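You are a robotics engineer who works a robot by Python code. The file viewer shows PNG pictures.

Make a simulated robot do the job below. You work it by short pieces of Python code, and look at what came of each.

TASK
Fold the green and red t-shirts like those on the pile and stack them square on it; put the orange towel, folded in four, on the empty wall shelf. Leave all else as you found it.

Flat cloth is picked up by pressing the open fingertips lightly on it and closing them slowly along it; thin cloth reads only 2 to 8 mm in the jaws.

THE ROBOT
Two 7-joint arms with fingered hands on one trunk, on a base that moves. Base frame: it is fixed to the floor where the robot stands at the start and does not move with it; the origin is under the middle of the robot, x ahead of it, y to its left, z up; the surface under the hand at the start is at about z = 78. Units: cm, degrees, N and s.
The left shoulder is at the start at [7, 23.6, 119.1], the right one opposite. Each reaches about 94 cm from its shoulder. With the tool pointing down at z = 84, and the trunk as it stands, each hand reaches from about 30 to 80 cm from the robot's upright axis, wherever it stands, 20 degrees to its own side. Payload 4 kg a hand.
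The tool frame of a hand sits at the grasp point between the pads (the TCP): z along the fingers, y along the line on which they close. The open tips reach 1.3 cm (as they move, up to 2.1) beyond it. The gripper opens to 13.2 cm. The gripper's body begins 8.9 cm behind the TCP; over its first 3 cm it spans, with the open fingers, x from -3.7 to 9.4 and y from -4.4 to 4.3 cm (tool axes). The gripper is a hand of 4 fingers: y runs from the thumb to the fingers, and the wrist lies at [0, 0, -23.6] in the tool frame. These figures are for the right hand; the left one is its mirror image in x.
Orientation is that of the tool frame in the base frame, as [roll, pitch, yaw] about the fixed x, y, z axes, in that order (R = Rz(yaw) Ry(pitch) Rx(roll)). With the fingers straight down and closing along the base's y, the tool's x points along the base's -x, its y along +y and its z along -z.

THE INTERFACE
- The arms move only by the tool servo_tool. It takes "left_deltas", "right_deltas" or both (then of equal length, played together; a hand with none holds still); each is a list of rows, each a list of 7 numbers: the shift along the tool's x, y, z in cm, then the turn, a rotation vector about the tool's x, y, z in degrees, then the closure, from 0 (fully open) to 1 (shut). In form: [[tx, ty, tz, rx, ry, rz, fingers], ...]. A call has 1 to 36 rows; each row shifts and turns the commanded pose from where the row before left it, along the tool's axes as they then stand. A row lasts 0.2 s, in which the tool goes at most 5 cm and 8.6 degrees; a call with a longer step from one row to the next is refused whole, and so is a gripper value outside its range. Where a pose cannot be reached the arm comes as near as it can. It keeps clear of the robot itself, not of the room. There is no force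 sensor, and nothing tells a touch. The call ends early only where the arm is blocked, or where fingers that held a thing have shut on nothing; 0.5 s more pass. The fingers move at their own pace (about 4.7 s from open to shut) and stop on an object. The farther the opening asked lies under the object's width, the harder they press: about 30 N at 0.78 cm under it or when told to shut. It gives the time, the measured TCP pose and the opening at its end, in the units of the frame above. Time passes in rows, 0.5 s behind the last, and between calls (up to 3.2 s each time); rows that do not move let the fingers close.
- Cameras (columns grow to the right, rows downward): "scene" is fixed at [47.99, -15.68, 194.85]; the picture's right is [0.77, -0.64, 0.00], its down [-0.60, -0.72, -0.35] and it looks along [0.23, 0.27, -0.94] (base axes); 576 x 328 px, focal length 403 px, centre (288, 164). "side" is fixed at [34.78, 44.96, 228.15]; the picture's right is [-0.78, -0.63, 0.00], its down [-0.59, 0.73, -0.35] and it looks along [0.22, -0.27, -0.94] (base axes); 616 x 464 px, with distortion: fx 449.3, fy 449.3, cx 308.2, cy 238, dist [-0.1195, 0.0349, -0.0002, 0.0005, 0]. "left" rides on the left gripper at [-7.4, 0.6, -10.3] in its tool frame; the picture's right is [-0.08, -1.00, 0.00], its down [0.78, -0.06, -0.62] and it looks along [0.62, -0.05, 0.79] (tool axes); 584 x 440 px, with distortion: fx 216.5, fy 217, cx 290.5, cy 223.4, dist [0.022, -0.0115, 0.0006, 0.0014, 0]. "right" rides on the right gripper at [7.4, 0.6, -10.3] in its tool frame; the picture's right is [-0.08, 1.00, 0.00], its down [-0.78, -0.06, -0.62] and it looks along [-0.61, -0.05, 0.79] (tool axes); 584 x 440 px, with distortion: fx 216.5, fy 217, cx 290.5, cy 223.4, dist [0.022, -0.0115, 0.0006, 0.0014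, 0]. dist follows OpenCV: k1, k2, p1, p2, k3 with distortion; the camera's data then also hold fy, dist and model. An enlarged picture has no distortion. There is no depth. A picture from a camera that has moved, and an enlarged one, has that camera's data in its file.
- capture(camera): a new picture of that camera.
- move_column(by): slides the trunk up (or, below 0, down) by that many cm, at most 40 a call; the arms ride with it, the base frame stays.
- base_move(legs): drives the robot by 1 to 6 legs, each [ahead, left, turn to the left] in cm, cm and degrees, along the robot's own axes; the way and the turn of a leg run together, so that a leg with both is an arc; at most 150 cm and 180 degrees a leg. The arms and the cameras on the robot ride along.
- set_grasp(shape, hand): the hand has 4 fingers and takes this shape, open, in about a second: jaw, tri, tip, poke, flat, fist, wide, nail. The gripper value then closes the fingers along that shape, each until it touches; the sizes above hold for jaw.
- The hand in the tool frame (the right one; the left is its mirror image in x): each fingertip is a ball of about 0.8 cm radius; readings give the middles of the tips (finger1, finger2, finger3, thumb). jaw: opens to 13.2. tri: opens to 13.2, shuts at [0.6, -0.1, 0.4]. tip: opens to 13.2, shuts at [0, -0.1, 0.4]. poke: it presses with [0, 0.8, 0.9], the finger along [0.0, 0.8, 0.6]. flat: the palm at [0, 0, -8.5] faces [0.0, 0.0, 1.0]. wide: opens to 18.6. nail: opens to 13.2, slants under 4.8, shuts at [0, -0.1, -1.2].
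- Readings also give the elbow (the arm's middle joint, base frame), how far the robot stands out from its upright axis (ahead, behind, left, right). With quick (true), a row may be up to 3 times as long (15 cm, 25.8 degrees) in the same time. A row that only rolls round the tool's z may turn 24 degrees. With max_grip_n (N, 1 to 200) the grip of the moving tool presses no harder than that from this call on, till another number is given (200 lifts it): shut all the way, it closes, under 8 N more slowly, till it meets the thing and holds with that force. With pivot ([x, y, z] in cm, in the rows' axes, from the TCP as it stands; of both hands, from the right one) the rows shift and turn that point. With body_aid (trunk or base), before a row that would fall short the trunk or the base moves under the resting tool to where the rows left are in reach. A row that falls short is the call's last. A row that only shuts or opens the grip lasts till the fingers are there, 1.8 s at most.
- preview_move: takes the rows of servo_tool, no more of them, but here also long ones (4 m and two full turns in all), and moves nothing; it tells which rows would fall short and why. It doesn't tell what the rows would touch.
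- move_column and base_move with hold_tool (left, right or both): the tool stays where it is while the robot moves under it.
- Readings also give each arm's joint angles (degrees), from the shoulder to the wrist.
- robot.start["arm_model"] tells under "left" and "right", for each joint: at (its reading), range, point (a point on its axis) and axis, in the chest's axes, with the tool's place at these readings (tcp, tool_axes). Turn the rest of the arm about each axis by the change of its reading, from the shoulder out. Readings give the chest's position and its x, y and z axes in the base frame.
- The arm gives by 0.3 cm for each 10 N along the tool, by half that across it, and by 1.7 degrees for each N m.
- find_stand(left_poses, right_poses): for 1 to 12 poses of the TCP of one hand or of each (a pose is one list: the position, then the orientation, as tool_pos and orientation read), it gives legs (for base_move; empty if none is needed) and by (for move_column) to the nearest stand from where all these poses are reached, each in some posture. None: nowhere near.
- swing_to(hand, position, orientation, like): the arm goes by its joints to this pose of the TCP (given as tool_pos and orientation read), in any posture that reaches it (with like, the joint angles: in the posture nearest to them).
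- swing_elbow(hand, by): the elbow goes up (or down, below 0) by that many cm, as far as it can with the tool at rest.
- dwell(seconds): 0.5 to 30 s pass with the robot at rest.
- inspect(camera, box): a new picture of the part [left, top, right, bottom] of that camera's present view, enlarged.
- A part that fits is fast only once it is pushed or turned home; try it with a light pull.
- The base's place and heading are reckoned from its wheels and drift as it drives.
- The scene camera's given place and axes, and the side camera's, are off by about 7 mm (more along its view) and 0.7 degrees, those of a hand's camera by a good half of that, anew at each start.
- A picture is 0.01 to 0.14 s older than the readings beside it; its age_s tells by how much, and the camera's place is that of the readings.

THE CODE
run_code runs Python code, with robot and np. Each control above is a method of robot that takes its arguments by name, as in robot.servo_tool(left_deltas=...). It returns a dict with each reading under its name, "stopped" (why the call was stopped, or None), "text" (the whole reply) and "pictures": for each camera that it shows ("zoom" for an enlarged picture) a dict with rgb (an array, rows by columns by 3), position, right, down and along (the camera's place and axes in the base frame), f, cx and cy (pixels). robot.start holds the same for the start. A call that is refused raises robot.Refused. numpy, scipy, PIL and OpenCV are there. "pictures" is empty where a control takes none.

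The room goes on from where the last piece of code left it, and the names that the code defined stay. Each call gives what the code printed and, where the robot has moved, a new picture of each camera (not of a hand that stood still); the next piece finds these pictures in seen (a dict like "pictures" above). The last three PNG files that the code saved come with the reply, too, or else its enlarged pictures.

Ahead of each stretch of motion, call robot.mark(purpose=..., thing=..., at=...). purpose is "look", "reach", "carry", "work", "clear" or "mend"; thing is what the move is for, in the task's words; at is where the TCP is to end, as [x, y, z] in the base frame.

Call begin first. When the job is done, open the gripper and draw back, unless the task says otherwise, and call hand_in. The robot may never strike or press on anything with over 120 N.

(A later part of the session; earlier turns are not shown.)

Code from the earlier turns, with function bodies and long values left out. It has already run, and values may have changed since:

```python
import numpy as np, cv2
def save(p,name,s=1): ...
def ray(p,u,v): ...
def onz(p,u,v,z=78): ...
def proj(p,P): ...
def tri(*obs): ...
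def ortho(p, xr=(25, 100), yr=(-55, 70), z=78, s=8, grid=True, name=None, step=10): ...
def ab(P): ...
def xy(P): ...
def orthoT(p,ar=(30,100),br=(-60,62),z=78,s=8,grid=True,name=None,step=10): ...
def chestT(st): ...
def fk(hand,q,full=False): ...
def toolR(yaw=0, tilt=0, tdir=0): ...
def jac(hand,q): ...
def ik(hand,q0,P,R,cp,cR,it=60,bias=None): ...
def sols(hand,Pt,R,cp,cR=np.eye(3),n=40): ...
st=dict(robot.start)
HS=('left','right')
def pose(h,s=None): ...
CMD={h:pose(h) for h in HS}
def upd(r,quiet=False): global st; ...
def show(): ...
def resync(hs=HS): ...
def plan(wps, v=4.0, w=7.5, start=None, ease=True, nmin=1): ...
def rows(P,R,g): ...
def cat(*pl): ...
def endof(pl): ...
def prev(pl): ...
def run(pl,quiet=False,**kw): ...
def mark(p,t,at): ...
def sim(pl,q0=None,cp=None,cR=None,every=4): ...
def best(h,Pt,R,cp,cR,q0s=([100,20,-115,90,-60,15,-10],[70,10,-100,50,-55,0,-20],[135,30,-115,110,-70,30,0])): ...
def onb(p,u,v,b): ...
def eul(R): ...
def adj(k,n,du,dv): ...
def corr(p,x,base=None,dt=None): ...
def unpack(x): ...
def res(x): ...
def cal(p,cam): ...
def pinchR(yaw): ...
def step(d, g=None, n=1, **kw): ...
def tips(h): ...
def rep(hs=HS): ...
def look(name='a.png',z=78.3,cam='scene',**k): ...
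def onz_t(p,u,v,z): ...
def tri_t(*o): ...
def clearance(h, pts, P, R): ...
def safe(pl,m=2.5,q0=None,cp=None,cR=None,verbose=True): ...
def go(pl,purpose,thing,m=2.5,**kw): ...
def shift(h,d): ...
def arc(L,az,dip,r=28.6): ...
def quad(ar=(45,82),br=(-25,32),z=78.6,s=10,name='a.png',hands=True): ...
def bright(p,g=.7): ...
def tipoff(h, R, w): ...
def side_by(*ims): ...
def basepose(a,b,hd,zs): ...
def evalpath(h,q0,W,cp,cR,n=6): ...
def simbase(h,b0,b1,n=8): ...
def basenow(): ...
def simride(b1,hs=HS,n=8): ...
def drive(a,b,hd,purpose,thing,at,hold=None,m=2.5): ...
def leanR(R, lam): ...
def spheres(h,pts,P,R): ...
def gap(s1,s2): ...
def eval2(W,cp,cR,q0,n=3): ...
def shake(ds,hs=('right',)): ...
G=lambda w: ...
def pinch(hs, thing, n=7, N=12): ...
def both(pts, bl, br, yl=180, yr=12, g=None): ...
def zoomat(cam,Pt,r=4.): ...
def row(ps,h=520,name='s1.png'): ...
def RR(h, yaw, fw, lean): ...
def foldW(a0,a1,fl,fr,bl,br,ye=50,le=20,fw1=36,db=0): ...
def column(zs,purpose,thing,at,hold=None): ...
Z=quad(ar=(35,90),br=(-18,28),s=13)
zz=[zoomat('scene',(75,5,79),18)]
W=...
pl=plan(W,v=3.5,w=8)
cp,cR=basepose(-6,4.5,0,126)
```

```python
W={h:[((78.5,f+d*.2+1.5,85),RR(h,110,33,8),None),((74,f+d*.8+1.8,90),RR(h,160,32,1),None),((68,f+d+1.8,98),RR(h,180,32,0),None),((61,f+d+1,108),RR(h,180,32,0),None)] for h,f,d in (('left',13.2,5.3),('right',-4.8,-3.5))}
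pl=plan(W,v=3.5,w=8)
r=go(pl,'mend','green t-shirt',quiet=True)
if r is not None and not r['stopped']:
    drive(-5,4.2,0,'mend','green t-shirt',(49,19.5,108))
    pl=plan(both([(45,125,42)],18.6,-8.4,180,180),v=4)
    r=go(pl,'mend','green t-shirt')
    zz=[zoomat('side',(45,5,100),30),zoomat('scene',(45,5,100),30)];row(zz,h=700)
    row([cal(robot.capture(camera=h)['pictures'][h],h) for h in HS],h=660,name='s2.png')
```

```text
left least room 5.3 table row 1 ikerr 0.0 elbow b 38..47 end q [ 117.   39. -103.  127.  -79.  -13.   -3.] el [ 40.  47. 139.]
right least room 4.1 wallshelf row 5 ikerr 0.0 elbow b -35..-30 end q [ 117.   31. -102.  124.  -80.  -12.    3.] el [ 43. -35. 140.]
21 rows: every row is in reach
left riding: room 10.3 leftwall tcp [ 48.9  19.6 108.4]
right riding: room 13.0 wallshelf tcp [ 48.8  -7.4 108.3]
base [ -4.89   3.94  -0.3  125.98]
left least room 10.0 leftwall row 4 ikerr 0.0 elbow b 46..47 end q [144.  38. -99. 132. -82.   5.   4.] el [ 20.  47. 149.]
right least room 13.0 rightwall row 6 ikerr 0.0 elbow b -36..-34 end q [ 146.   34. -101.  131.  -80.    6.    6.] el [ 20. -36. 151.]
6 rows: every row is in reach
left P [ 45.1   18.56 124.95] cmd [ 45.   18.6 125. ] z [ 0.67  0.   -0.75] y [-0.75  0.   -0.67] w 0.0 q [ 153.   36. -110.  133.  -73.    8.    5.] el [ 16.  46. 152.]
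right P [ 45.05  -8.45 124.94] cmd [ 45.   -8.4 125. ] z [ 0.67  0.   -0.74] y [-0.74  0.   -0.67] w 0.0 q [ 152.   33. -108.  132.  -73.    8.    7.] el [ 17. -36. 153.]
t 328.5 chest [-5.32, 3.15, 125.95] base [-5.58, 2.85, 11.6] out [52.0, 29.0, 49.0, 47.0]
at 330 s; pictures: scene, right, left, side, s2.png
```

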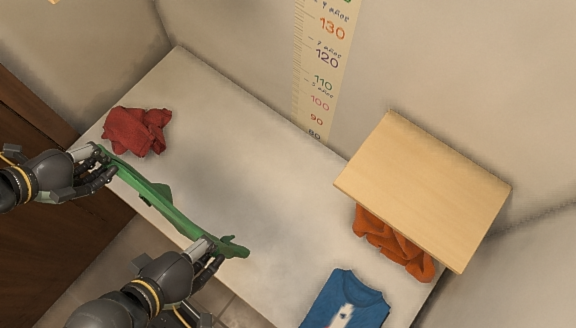

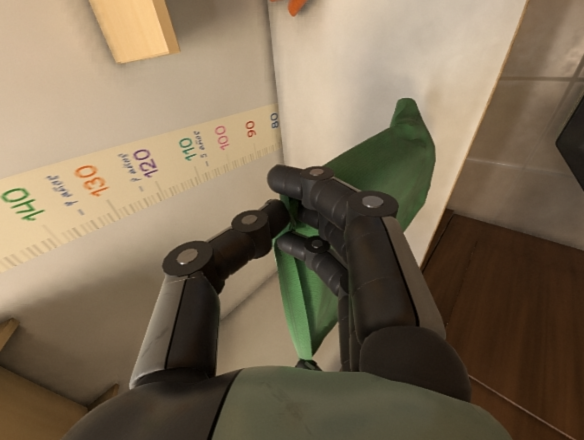

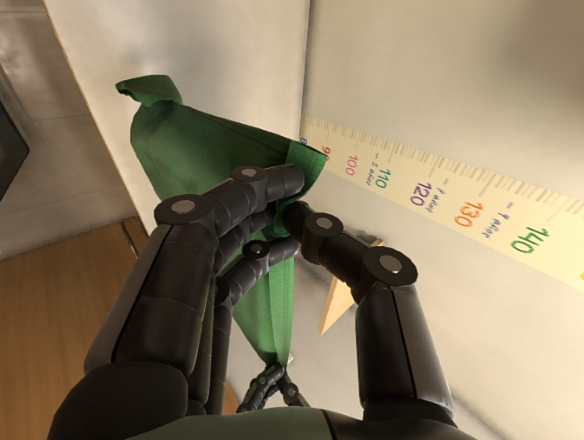

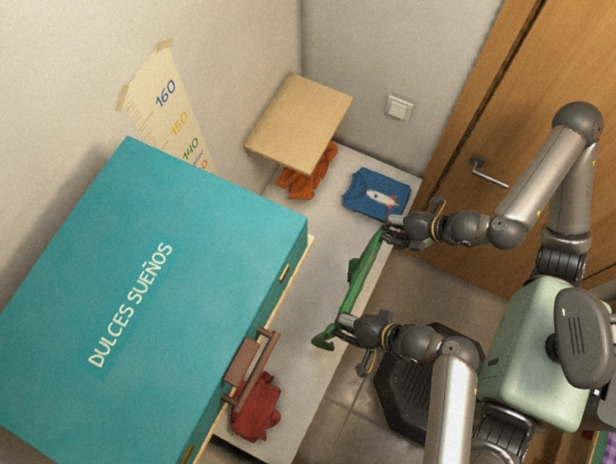

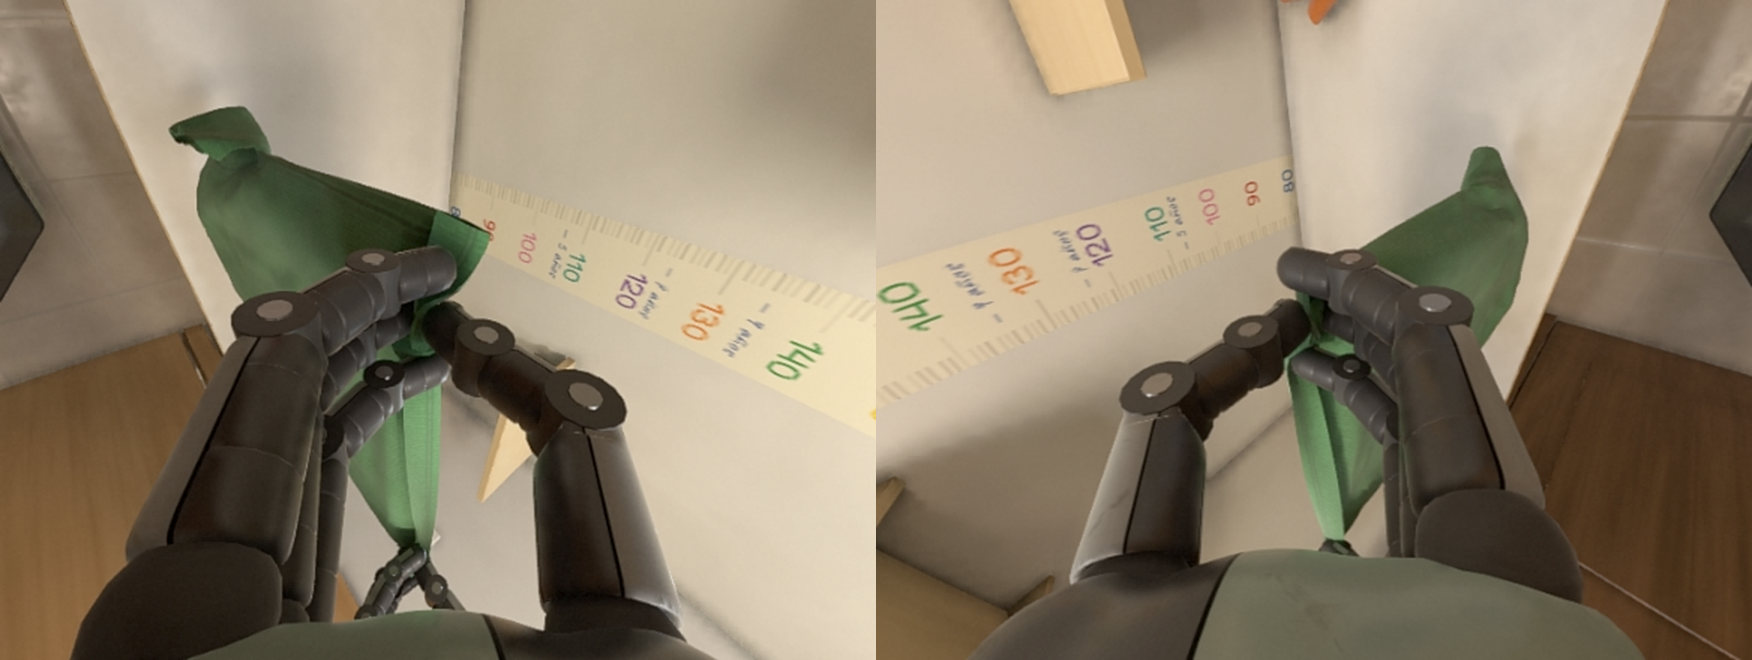

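```python
row(zz,h=560);print([p['rgb'].shape for p in zz])
```

```text
[(462, 616, 3), (328, 576, 3)]
at 330 s; pictures: s1.png
```

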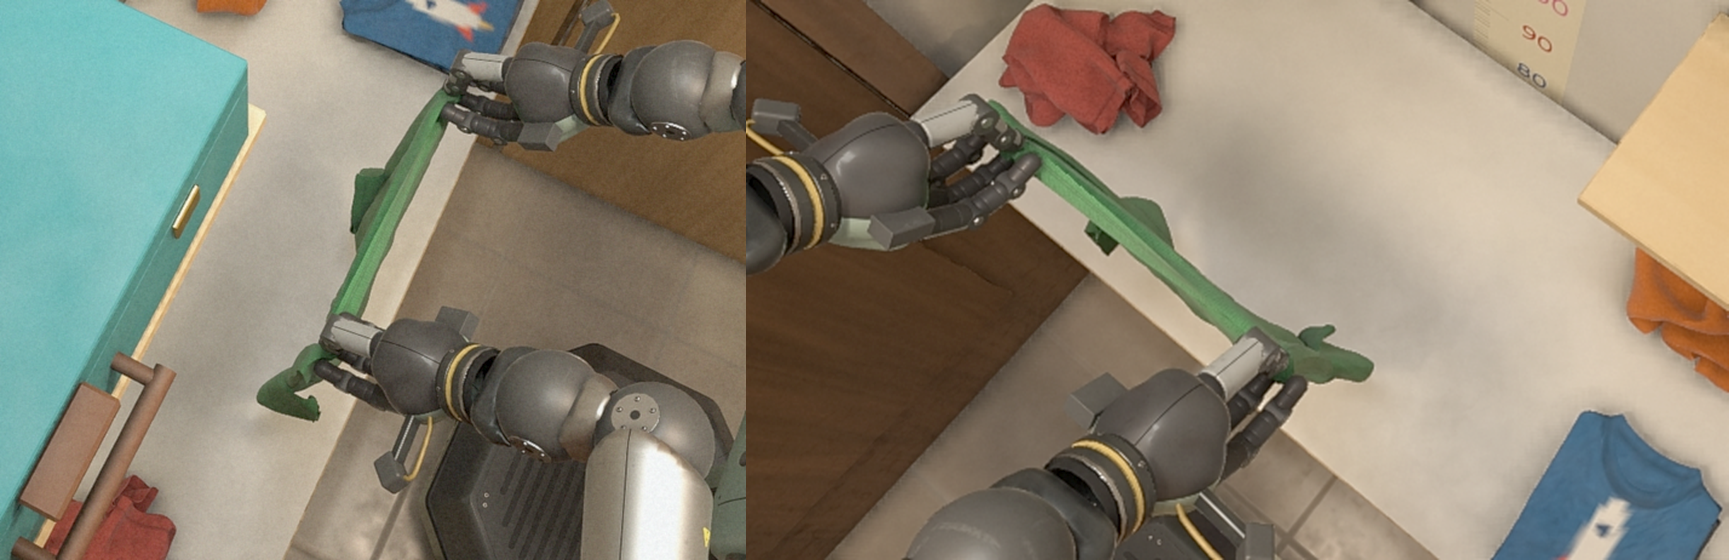

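```python
zz=[zoomat('right',(46,-16,92),11),zoomat('scene',(46,-16,92),10),zoomat('side',(46,-16,92),12)];row(zz,h=400)
for p in zz: print(p['rgb'].shape)
```

```text
(443, 584, 3)
(328, 576, 3)
(462, 616, 3)
at 331 s; pictures: s1.png
```

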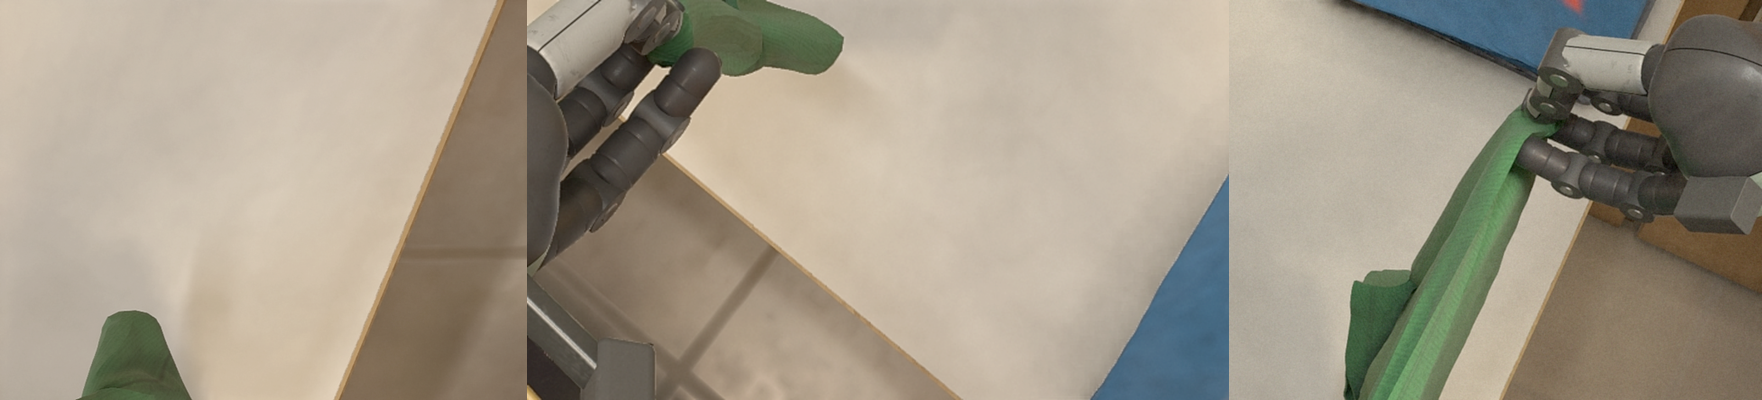

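```python
drive(-12,4,0,'work','green t-shirt',(38,18.5,125))
pl=plan(both([(36.5,116,32),(35,98,17),(35.5,85,12)],18.2,-8.8,180,180),v=4)
pl2=plan(both([(41,81.4,14),(57,81.1,22)],18.2,-8.8,180,180),v=2.5,start=endof(pl))
r=go(cat(pl,pl2),'work','green t-shirt',quiet=True)
if r is not None and not r['stopped']:
    drive(7.5,4,0,'work','green t-shirt',(76.5,18.2,81.1));show()
    Z=quad(ar=(30,85),br=(-22,32),s=13,hands=False)
```

```text
left riding: room 11.3 leftwall tcp [ 37.6  18.2 125.2]
right riding: room 12.9 rightwall tcp [ 37.6  -8.8 125.2]
base [-12.04   4.09   0.4  125.99]
left least room 6.0 table row 23 ikerr 0.0 elbow b 34..46 end q [  95.   14. -134.   74.  -40.   -4.  -26.] el [ 29.  34. 127.]
right least room 6.0 table row 23 ikerr 0.0 elbow b -36..-25 end q [  95.   13. -134.   73.  -41.   -4.  -25.] el [ 29. -25. 127.]
23 rows: every row is in reach
left riding: room 6.4 table tcp [76.6 17.7 81.5]
right riding: room 4.5 wallshelf tcp [76.4 -9.3 81.5]
base [  7.81   4.18  -0.3  126.14]
left P [76.9  17.64 80.84] cmd [76.9  17.64 80.84] z [ 0.37  0.   -0.93] y [-0.93  0.   -0.37] w 0.0 q [  91.   18. -123.   73.  -47.   -9.  -32.] el [ 48.  36. 125.]
right P [76.67 -9.41 80.94] cmd [76.67 -9.41 80.94] z [ 0.37 -0.   -0.93] y [-0.93  0.01 -0.37] w 0.0 q [  90.   17. -122.   74.  -47.  -10.  -31.] el [ 48. -28. 125.]
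t 340.8 chest [7.15, 5.55, 126.14] base [6.78, 5.7, 11.6] out [73.0, 29.0, 40.0, 40.0]
at 341 s; pictures: scene, right, left, side, a.png
```

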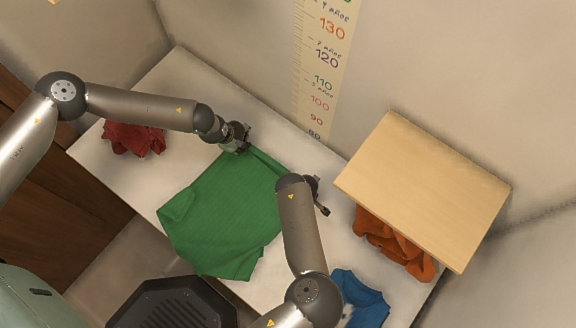

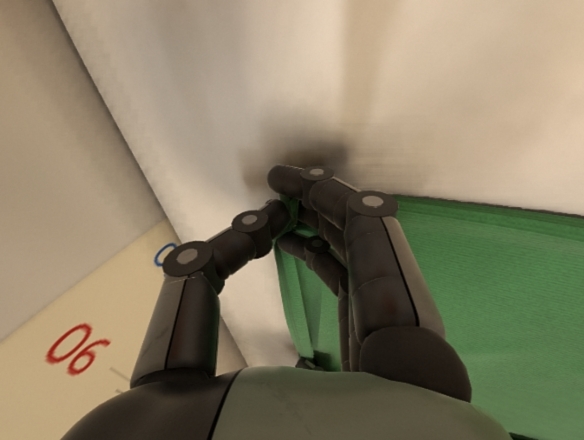

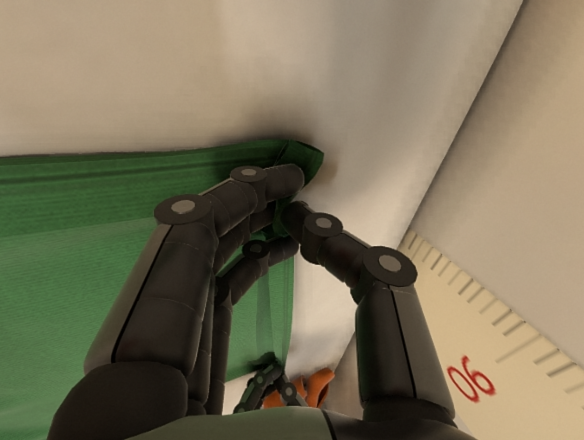

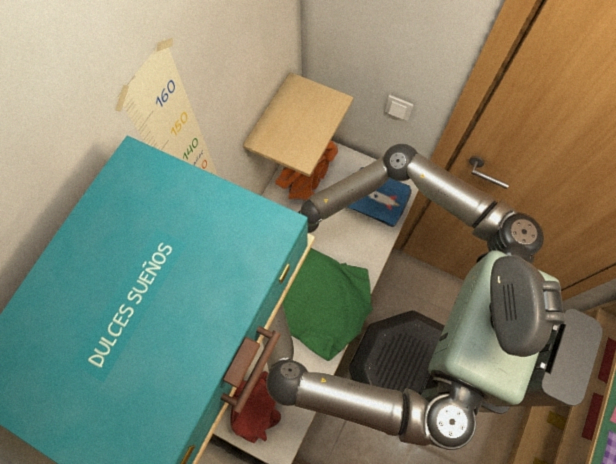

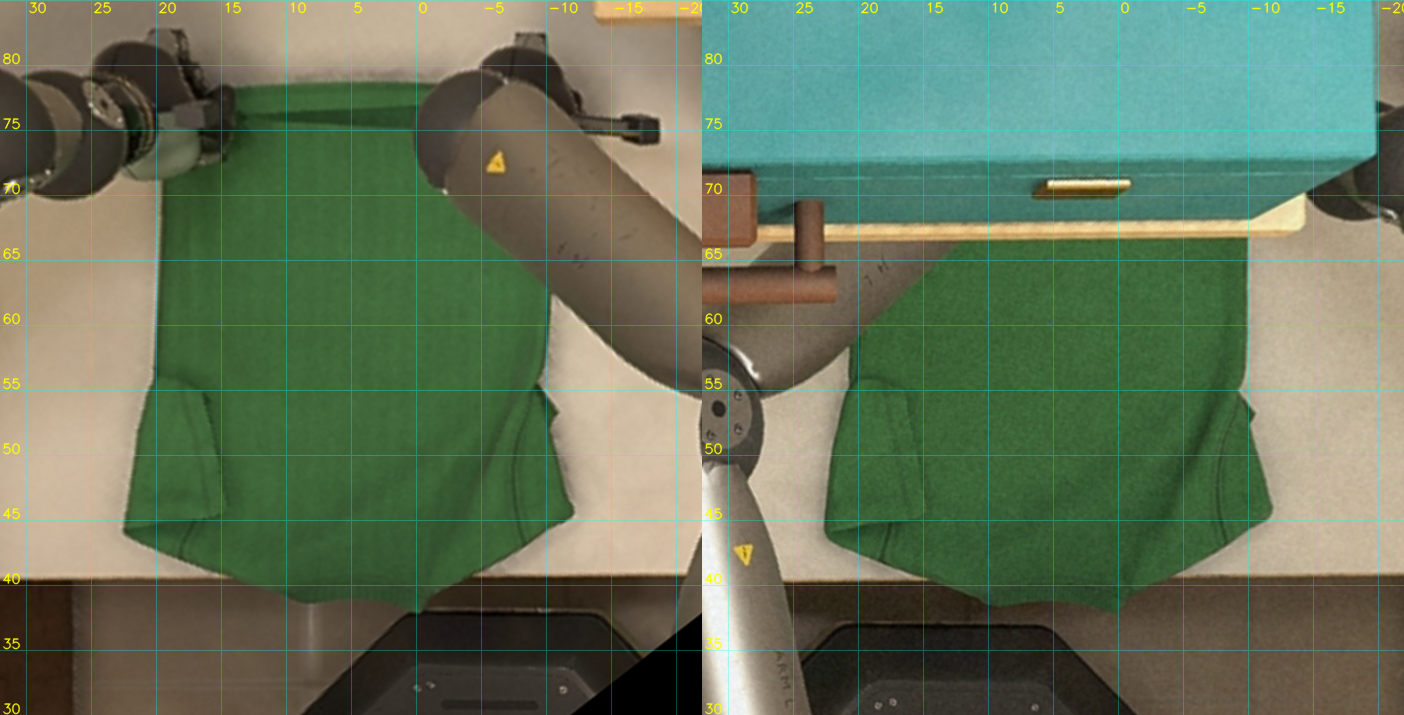

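```python
PL,PR=CMD['left'][0].copy(),CMD['right'][0].copy()
zt=78.75-tipoff('left',CMD['left'][1],3)[2];print(zt)
pl=plan({'left':[((PL[0]+1.2,PL[1],zt),None,G(2.6))],'right':[((PR[0]+1.2,PR[1],zt),None,G(2.6))]},nmin=5,ease=False)
pl2=plan({'left':[((PL[0]+4.8,PL[1],zt),None,G(3.2)),((PL[0]+5.5,PL[1],zt+3.5),None,None)],'right':[((PR[0]+4.8,PR[1],zt),None,G(3.2)),((PR[0]+5.5,PR[1],zt+3.5),None,None)]},v=1.3,start=endof(pl))
pl3=plan({'left':[((79,19,88),toolR(155,20),None),((75,19.5,87),toolR(120,8),None),((73.5,19.3,84.5),pinchR(90),None)],
          'right':[((70,-3,89),toolR(155,18),None),((56,11,88),toolR(120,6),None),((47,20.5,84.5),pinchR(90),None)]},v=4,w=8,start=endof(pl2))
pl=cat(pl,pl2,pl3)
def gapof(pl):
    c,R0=chestT(st);q={h:np.array(st[h+'_joint angles'],float) for h in HS};g=99
    for i in range(1,len(pl['left'][0])):
        sp={}
        for h in HS:
            P,R=pl[h][0][i],pl[h][1][i];q[h],e,pts=ik(h,q[h],xy(P),R,c,R0);sp[h]=spheres(h,pts,P,R)
        g=min(g,gap(sp['left'],sp['right']))
    print('gap between arms %.1f'%g);return g
if gapof(pl)>3:
    r=go(pl,'reach','green t-shirt')
    Z=quad(ar=(35,86),br=(-18,30),s=13)
```

```text
80.85758092607236
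gap between arms 3.6
left least room 5.8 table row 1 ikerr 0.0 elbow b 28..35 end q [ 102.    4. -147.   63.  -43.   33. -113.] el [ 49.  28. 131.]
right least room 1.9 wallshelf row 12 ikerr 0.0 elbow b -27..-8 end q [ 79. -14. -97.  79. -82. -10.  92.] el [ 47.  -8. 119.]
26 rows: every row is in reach
NOT RUN
at 341 s; pictures: scene, side, a.png
```

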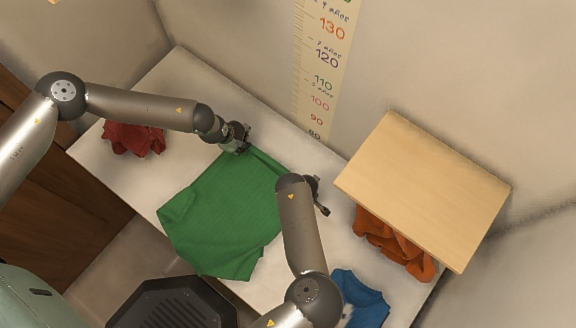

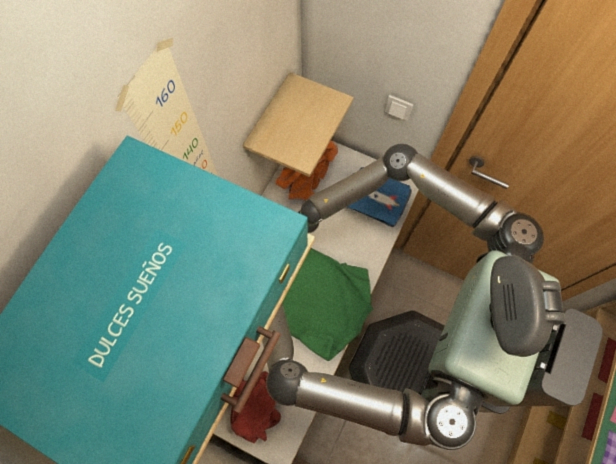

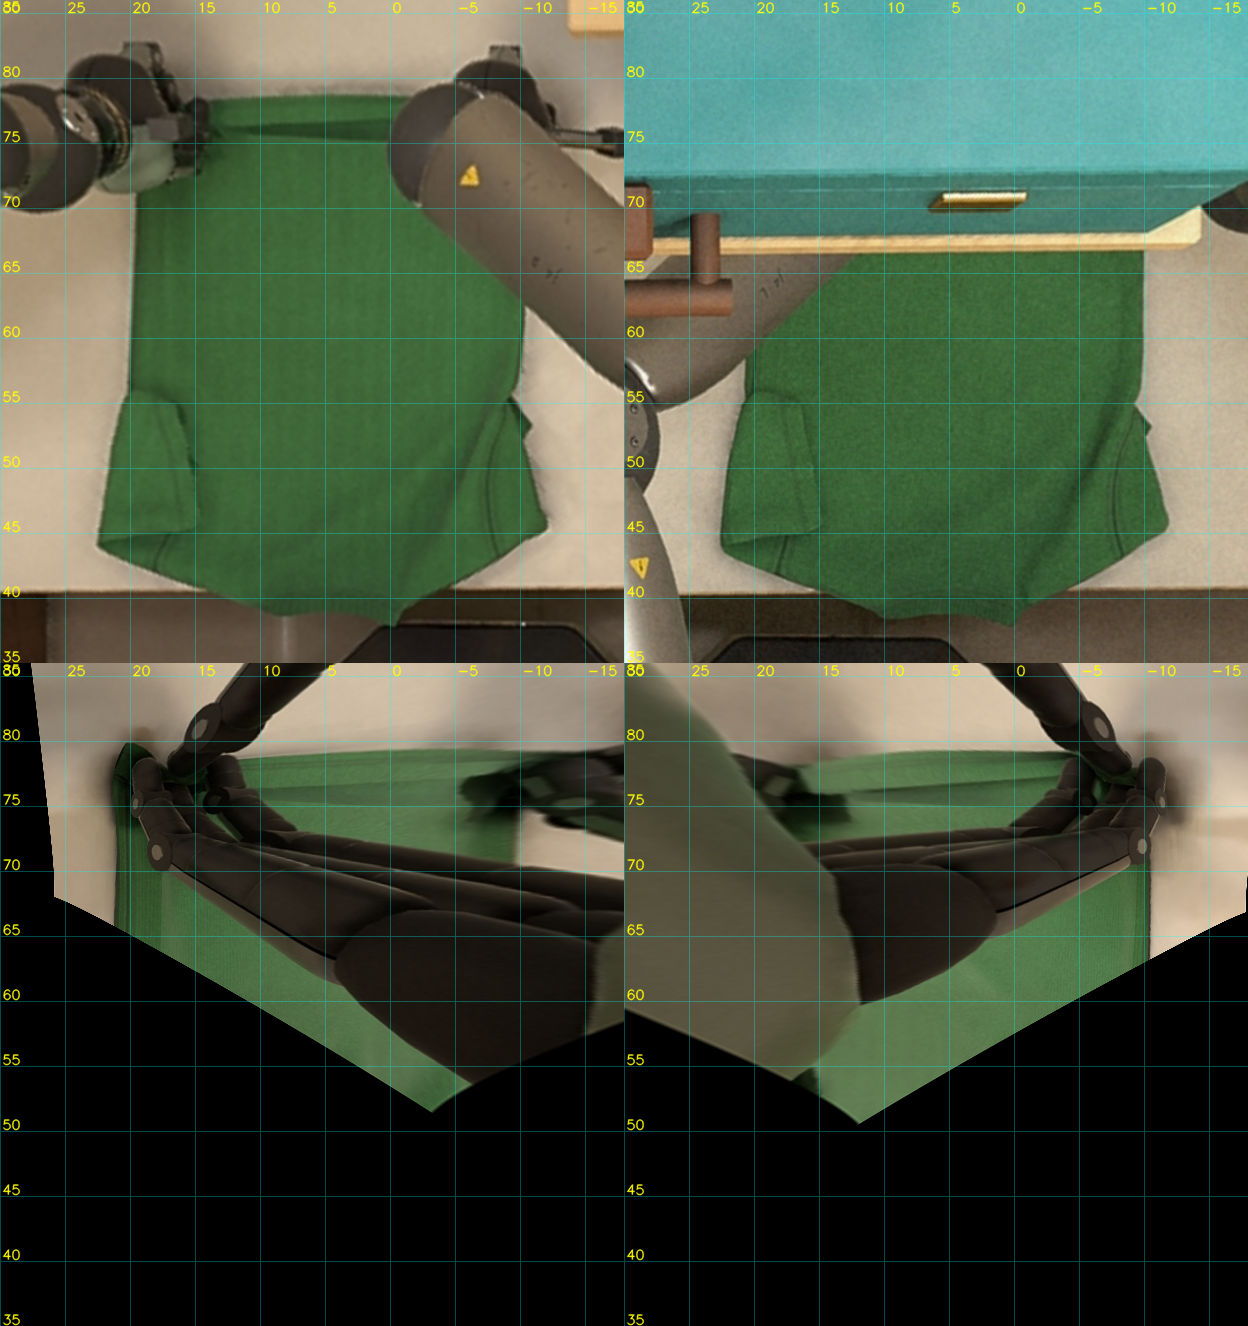

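```python
def gapof(pl,cp=None,cR=None,q0=None,v=True):
    c,R0=chestT(st);c=c if cp is None else cp;R0=R0 if cR is None else cR
    q={h:np.array((q0 or {}).get(h,st[h+'_joint angles']),float) for h in HS};g=(99,0)
    for i in range(1,len(pl['left'][0])):
        sp={}
        for h in HS:
            P,R=pl[h][0][i],pl[h][1][i];q[h],e,pts=ik(h,q[h],xy(P),R,c,R0);sp[h]=spheres(h,pts,P,R)
        g=min(g,(gap(sp['left'],sp['right']),i))
    if v: print('gap between arms %.1f row %d'%g)
    return g[0]
def release_hem():
    PL,PR=CMD['left'][0].copy(),CMD['right'][0].copy()
    z1=78.75-tipoff('left',toolR(180,22),3)[2];z2=78.75-tipoff('left',toolR(180,34),3)[2]
    pl=plan({h:[((P[0]+1.2,P[1],z1),None,G(2.6))] for h,P in (('left',PL),('right',PR))},nmin=5,ease=False)
    pl2=plan({h:[((P[0]+4.6,P[1],z2),toolR(180,34),G(3.2)),((P[0]+4.8,P[1]+(1.5 if h=='right' else 0),z2+3.5),toolR(180,38),None)] for h,P in (('left',PL),('right',PR))},v=1.3,start=endof(pl))
    return cat(pl,pl2)
plr=release_hem()
for yl in (90,270):
    m=lambda f:180+(yl-180)*f
    pl3=plan({'left':[((79,19,88),toolR(m(.3),25),None),((75,19.5,87),toolR(m(.7),8),None),((73.5,19.3,84.5),pinchR(yl),None),((73.5,19,79.4),None,None),((73.5,14,85),toolR(yl,12,90),None),((73.5,9,81.5),toolR(yl,25,90),None)],
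          'right':[((69,-2,89),toolR(155,25),None),((55,10,88),toolR(120,8),None),((47,20.5,84.5),pinchR(90),None),((47,20.5,79.4),None,None),((47,14,86),toolR(90,12,90),None),((47,7.5,81.5),toolR(90,25,90),None)]},v=4,w=8,start=endof(plr))
    p=cat(plr,pl3);print(yl,len(p['left'][0]));gapof(p);safe(p)
```

```text
90 34
gap between arms 1.1 row 31
left least room 5.0 table row 28 ikerr 2.5 elbow b 12..37 end q [  83.  -23. -147.   26.  -72.   29. -125.] el [ 46.  12. 120.]
right least room 3.6 wallshelf row 6 ikerr 0.0 elbow b -34..-8 end q [ 66.  29. -93. 112. -58. -19.  72.] el [ 44. -34. 113.]
270 34
gap between arms -0.7 row 31
left least room 5.0 table row 28 ikerr 2.5 elbow b 12..38 end q [  83.  -23. -147.   26.  -72.   29.   55.] el [ 46.  12. 120.]
right least room 3.6 wallshelf row 6 ikerr 0.0 elbow b -34..-8 end q [ 66.  29. -93. 112. -58. -19.  72.] el [ 44. -34. 113.]
at 341 s; pictures: none, as the robot has not moved
```

```python
def gaps(pl,every=2):
    c,R0=chestT(st);q={h:np.array(st[h+'_joint angles'],float) for h in HS}
    for i in range(1,len(pl['left'][0])):
        sp={};el={}
        for h in HS:
            P,R=pl[h][0][i],pl[h][1][i];q[h],e,pts=ik(h,q[h],xy(P),R,c,R0);sp[h]=spheres(h,pts,P,R);el[h]=ab(pts[3]).round(0)
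        D=np.linalg.norm(sp['left'][:,None,:3]-sp['right'][None,:,:3],axis=2)-sp['left'][:,None,3]-sp['right'][None,:,3];k=np.unravel_index(D.argmin(),D.shape)
        if i%every==0: print(i,'%.1f'%D.min(),sp['left'][k[0]].round(0),sp['right'][k[1]].round(0),el['left'],el['right'],q['left'].round(0))
pl3=plan({'left':[((79,19,88),toolR(155,25),None),((75,19.5,87),toolR(120,10),None),((73.5,19.3,84.5),pinchR(90),None),((73.5,19,79.4),None,None),((73.5,14,85),toolR(90,10,0),None),((73.5,9,81.5),toolR(90,15,0),None)],
          'right':[((69,-2,89),toolR(155,25),None),((55,10,88),toolR(120,8),None),((47,20.5,84.5),pinchR(90),None),((47,20.5,79.4),None,None),((47,14,86),toolR(90,12,90),None),((47,7.5,81.5),toolR(90,25,90),None)]},v=4,w=8,start=endof(plr))
p=cat(plr,pl3);gaps(p)
```

```text
2 17.3 [ 69.  18. 103.   5.] [ 68.  -9. 103.   5.] [ 49.  35. 124.] [ 49. -27. 124.] [  90.   17. -123.   71.  -46.   -8.  -33.]
4 17.3 [ 69.  18. 103.   5.] [ 69.  -9. 103.   5.] [ 49.  35. 124.] [ 49. -27. 124.] [  90.   17. -124.   70.  -46.   -7.  -33.]
6 17.3 [ 69.  18. 103.   5.] [ 69.  -9. 102.   5.] [ 49.  34. 124.] [ 49. -27. 124.] [  90.   16. -124.   69.  -44.   -9.  -34.]
8 17.4 [ 69.  18. 101.   5.] [ 68.  -9. 101.   5.] [ 49.  35. 124.] [ 49. -27. 123.] [  89.   17. -125.   70.  -38.  -17.  -34.]
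10 17.0 [ 68.  18. 102.   5.] [ 67.  -9. 102.   5.] [ 49.  36. 124.] [ 49. -28. 124.] [  90.   19. -126.   74.  -36.  -22.  -34.]
12 16.0 [ 67.  18. 103.   5.] [ 67.  -8. 103.   5.] [ 48.  37. 126.] [ 49. -28. 125.] [  92.   20. -125.   78.  -37.  -24.  -33.]
14 15.0 [ 68.  19. 106.   5.] [ 63.  -6. 107.   5.] [ 48.  37. 128.] [ 48. -29. 126.] [  97.   21. -127.   79.  -40.  -16.  -40.]
16 13.7 [ 68.  19. 112.   5.] [ 60.  -2. 110.   5.] [ 48.  36. 130.] [ 49. -28. 127.] [ 101.   19. -129.   79.  -44.   -6.  -51.]
18 11.0 [ 67.  20. 117.   5.] [ 56.   2. 117.   5.] [ 48.  36. 132.] [ 49. -25. 126.] [ 103.   18. -132.   78.  -44.    2.  -63.]
20 8.7 [ 67.  19. 118.   5.] [ 54.   7. 118.   5.] [ 48.  35. 132.] [ 50. -20. 125.] [ 104.   16. -135.   76.  -44.   10.  -76.]
22 6.4 [ 60.  24. 123.   5.] [ 51.  12. 119.   5.] [ 49.  33. 132.] [ 49. -16. 123.] [ 105.   12. -139.   73.  -44.   19.  -88.]
24 4.4 [ 57.  25. 126.   5.] [ 49.  18. 118.   5.] [ 49.  30. 132.] [ 48. -10. 121.] [ 104.    8. -144.   69.  -43.   26. -102.]
26 3.7 [ 58.  23. 123.   5.] [ 49.  19. 115.   5.] [ 50.  28. 130.] [ 47.  -8. 118.] [ 100.    4. -147.   61.  -43.   32. -114.]
28 4.9 [ 61.  21. 119.   5.] [ 49.  15. 113.   5.] [ 50.  29. 129.] [ 48. -13. 117.] [  99.    5. -144.   65.  -42.   24. -112.]
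30 8.3 [ 62.  15. 118.   5.] [ 49.   4. 116.   5.] [ 49.  28. 132.] [ 48. -24. 117.] [ 103.    5. -140.   74.  -42.   14. -105.]
32 11.7 [ 64.   9. 112.   5.] [ 49.  -6. 108.   5.] [ 50.  25. 129.] [ 44. -34. 113.] [  99.    0. -139.   71.  -41.    8. -102.]
at 341 s; pictures: none, as the robot has not moved
```

```python
pl3=plan({'left':[((79,19,88),toolR(155,25),None),((75,19.5,87),toolR(120,10),None),((73.5,19.3,84),pinchR(90),None)],
          'right':[((69,-2,89),toolR(155,25),None),((55,10,88),toolR(120,12),None),((46.5,20.5,84),pinchR(90),None)]},v=4,w=8,start=endof(plr))
pl=cat(plr,pl3)
if gapof(pl)>3:
    r=go(pl,'reach','green t-shirt')
    Z=quad(ar=(35,86),br=(-18,30),s=13)
```

```text
gap between arms 3.9 row 26
left least room 5.4 table row 8 ikerr 0.0 elbow b 28..37 end q [ 101.    4. -147.   62.  -43.   32. -113.] el [ 49.  28. 130.]
right least room 3.6 wallshelf row 6 ikerr 0.0 elbow b -29..-9 end q [ 77. -14. -96.  79. -83. -12.  92.] el [ 47.  -9. 119.]
26 rows: every row is in reach
left P [73.42 19.34 84.1 ] cmd [73.5 19.3 84. ] z [ 0.    0.04 -1.  ] y [0.   1.   0.04] w 3.08 q [  93.   10. -126.   56.  -63.   20. -129.] el [ 49.  31. 127.]
right P [46.53 20.51 84.05] cmd [46.5 20.5 84. ] z [ 0.    0.04 -1.  ] y [-0.    1.    0.04] w 3.08 q [  86.  -15. -106.   82.  -73.   -3.   97.] el [ 47.  -8. 123.]
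t 347.2 chest [7.03, 5.64, 126.51] base [6.79, 5.7, 11.6] out [76.0, 29.0, 36.0, 30.0]
at 347 s; pictures: scene, right, left, side, a.png
```

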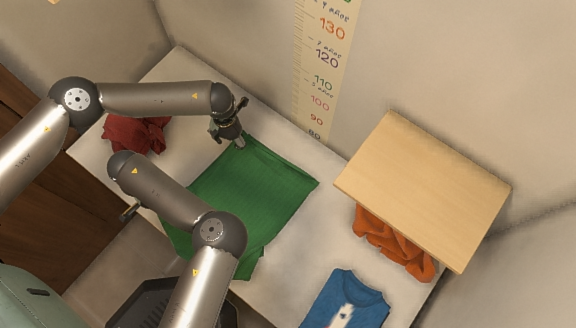

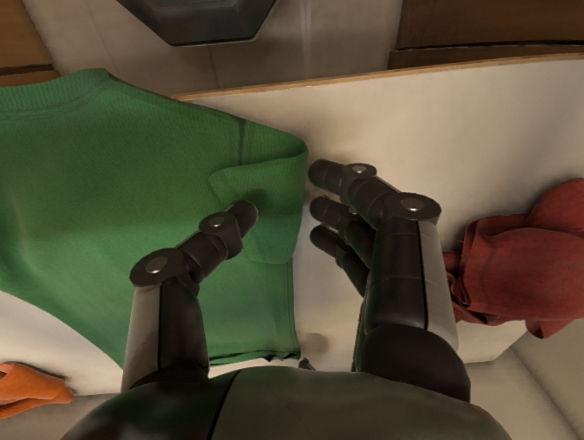

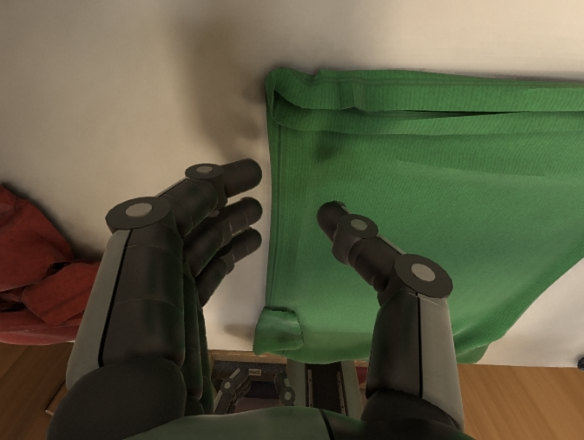

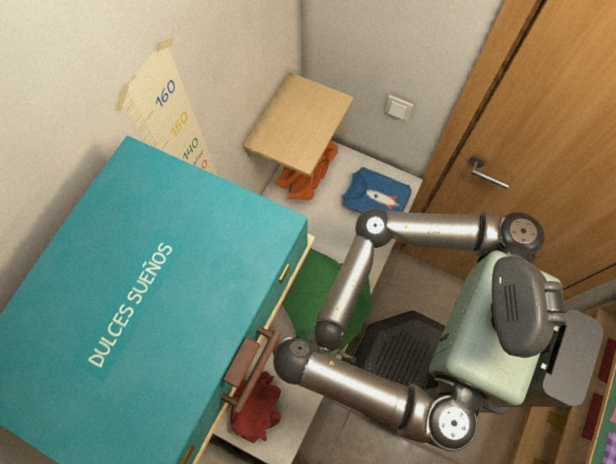

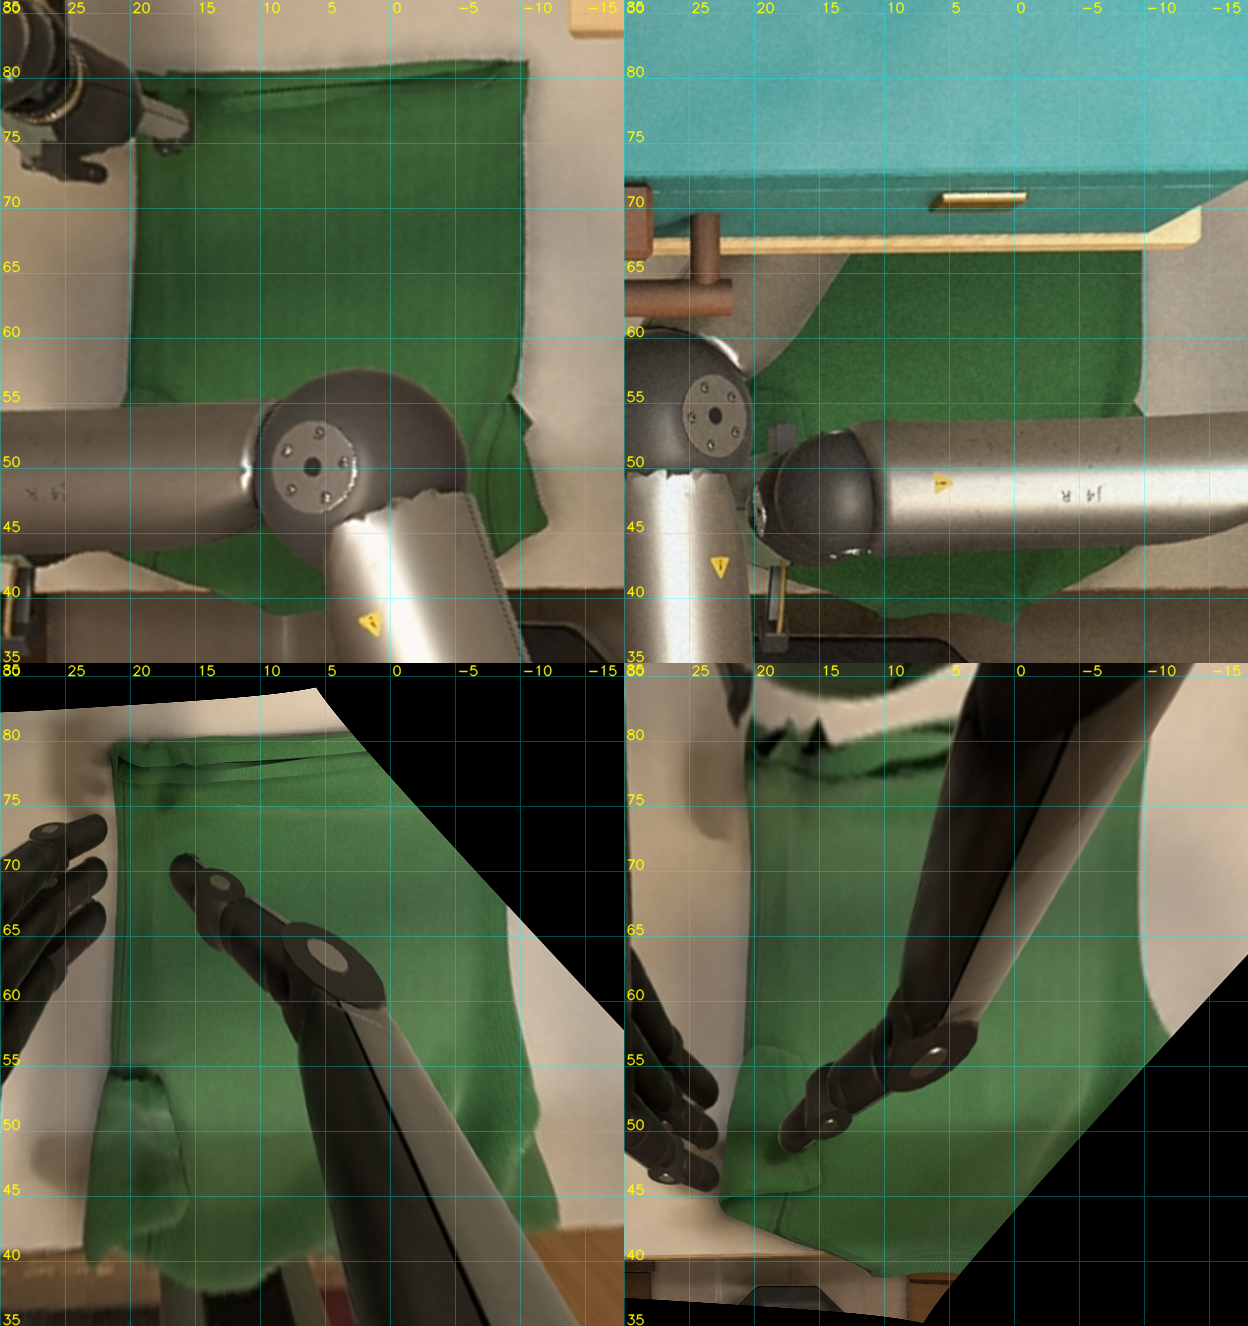

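```python
pl=plan({'left':[((75.7,20.1,81.3),None,G(2.8)),((75.8,20.1,79.38),None,None)],'right':[((46.6,21.6,81.5),None,G(2.9)),((46.6,21.6,79.42),None,None)]},v=1.4)
r=go(pl,'reach','green t-shirt',quiet=True);rep()
if r is not None:
    pinch({'left':[0,-1.2,0],'right':[0,-1.2,0]},'green t-shirt')
    pl=plan({'left':[((75.8,17.8,82),toolR(90,4,0),None),((75.9,15,83.3),toolR(90,6,0),None),((76,12.8,82.3),toolR(90,6,0),None),((76,11.9,81),toolR(90,5,0),None)],
             'right':[((46.6,18.8,83.2),toolR(90,5,90),None),((46.6,14.2,85.6),toolR(90,12,90),None),((46.6,10.4,84),toolR(90,20,90),None),((46.6,9.0,82),toolR(90,25,90),None)]},v=1.3)
    if gapof(pl)>3: r=go(pl,'work','green t-shirt')
    Z=quad(ar=(35,86),br=(-18,30),s=13)
```

```text
left least room 4.9 table row 6 ikerr 0.0 elbow b 26..30 end q [  85.    1. -133.   35.  -59.   29. -136.] el [ 49.  26. 121.]
right least room 4.9 table row 6 ikerr 0.0 elbow b -7..-6 end q [  81.  -18. -111.   74.  -69.   -4.   93.] el [ 46.  -6. 120.]
6 rows: every row is in reach
left [75.92 19.97 79.84] cmd [75.8  20.1  79.38] ori [178.4, 0.2, -168.3] w 2.81 tipz [0.52 0.51 0.45 0.33] chest 126.58
right [46.59 21.53 79.71] cmd [46.6  21.6  79.42] ori [178.1, 0.2, -167.9] w 2.94 tipz [0.64 0.53 0.57 0.3 ] chest 126.58
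left [75.9  18.81 79.67] cmd [75.8  18.9  79.38] ori [178.0, 0.1, -168.2] w 0.44 tipz [0.3  0.46 0.24 0.03] chest 126.54
right [46.68 20.38 79.66] cmd [46.6  20.4  79.42] ori [177.9, 0.2, -167.9] w 0.0 tipz [0.25 0.72 0.31 0.24] chest 126.54
gap between arms 1.8 row 1
at 352 s; pictures: scene, right, left, side, a.png
```

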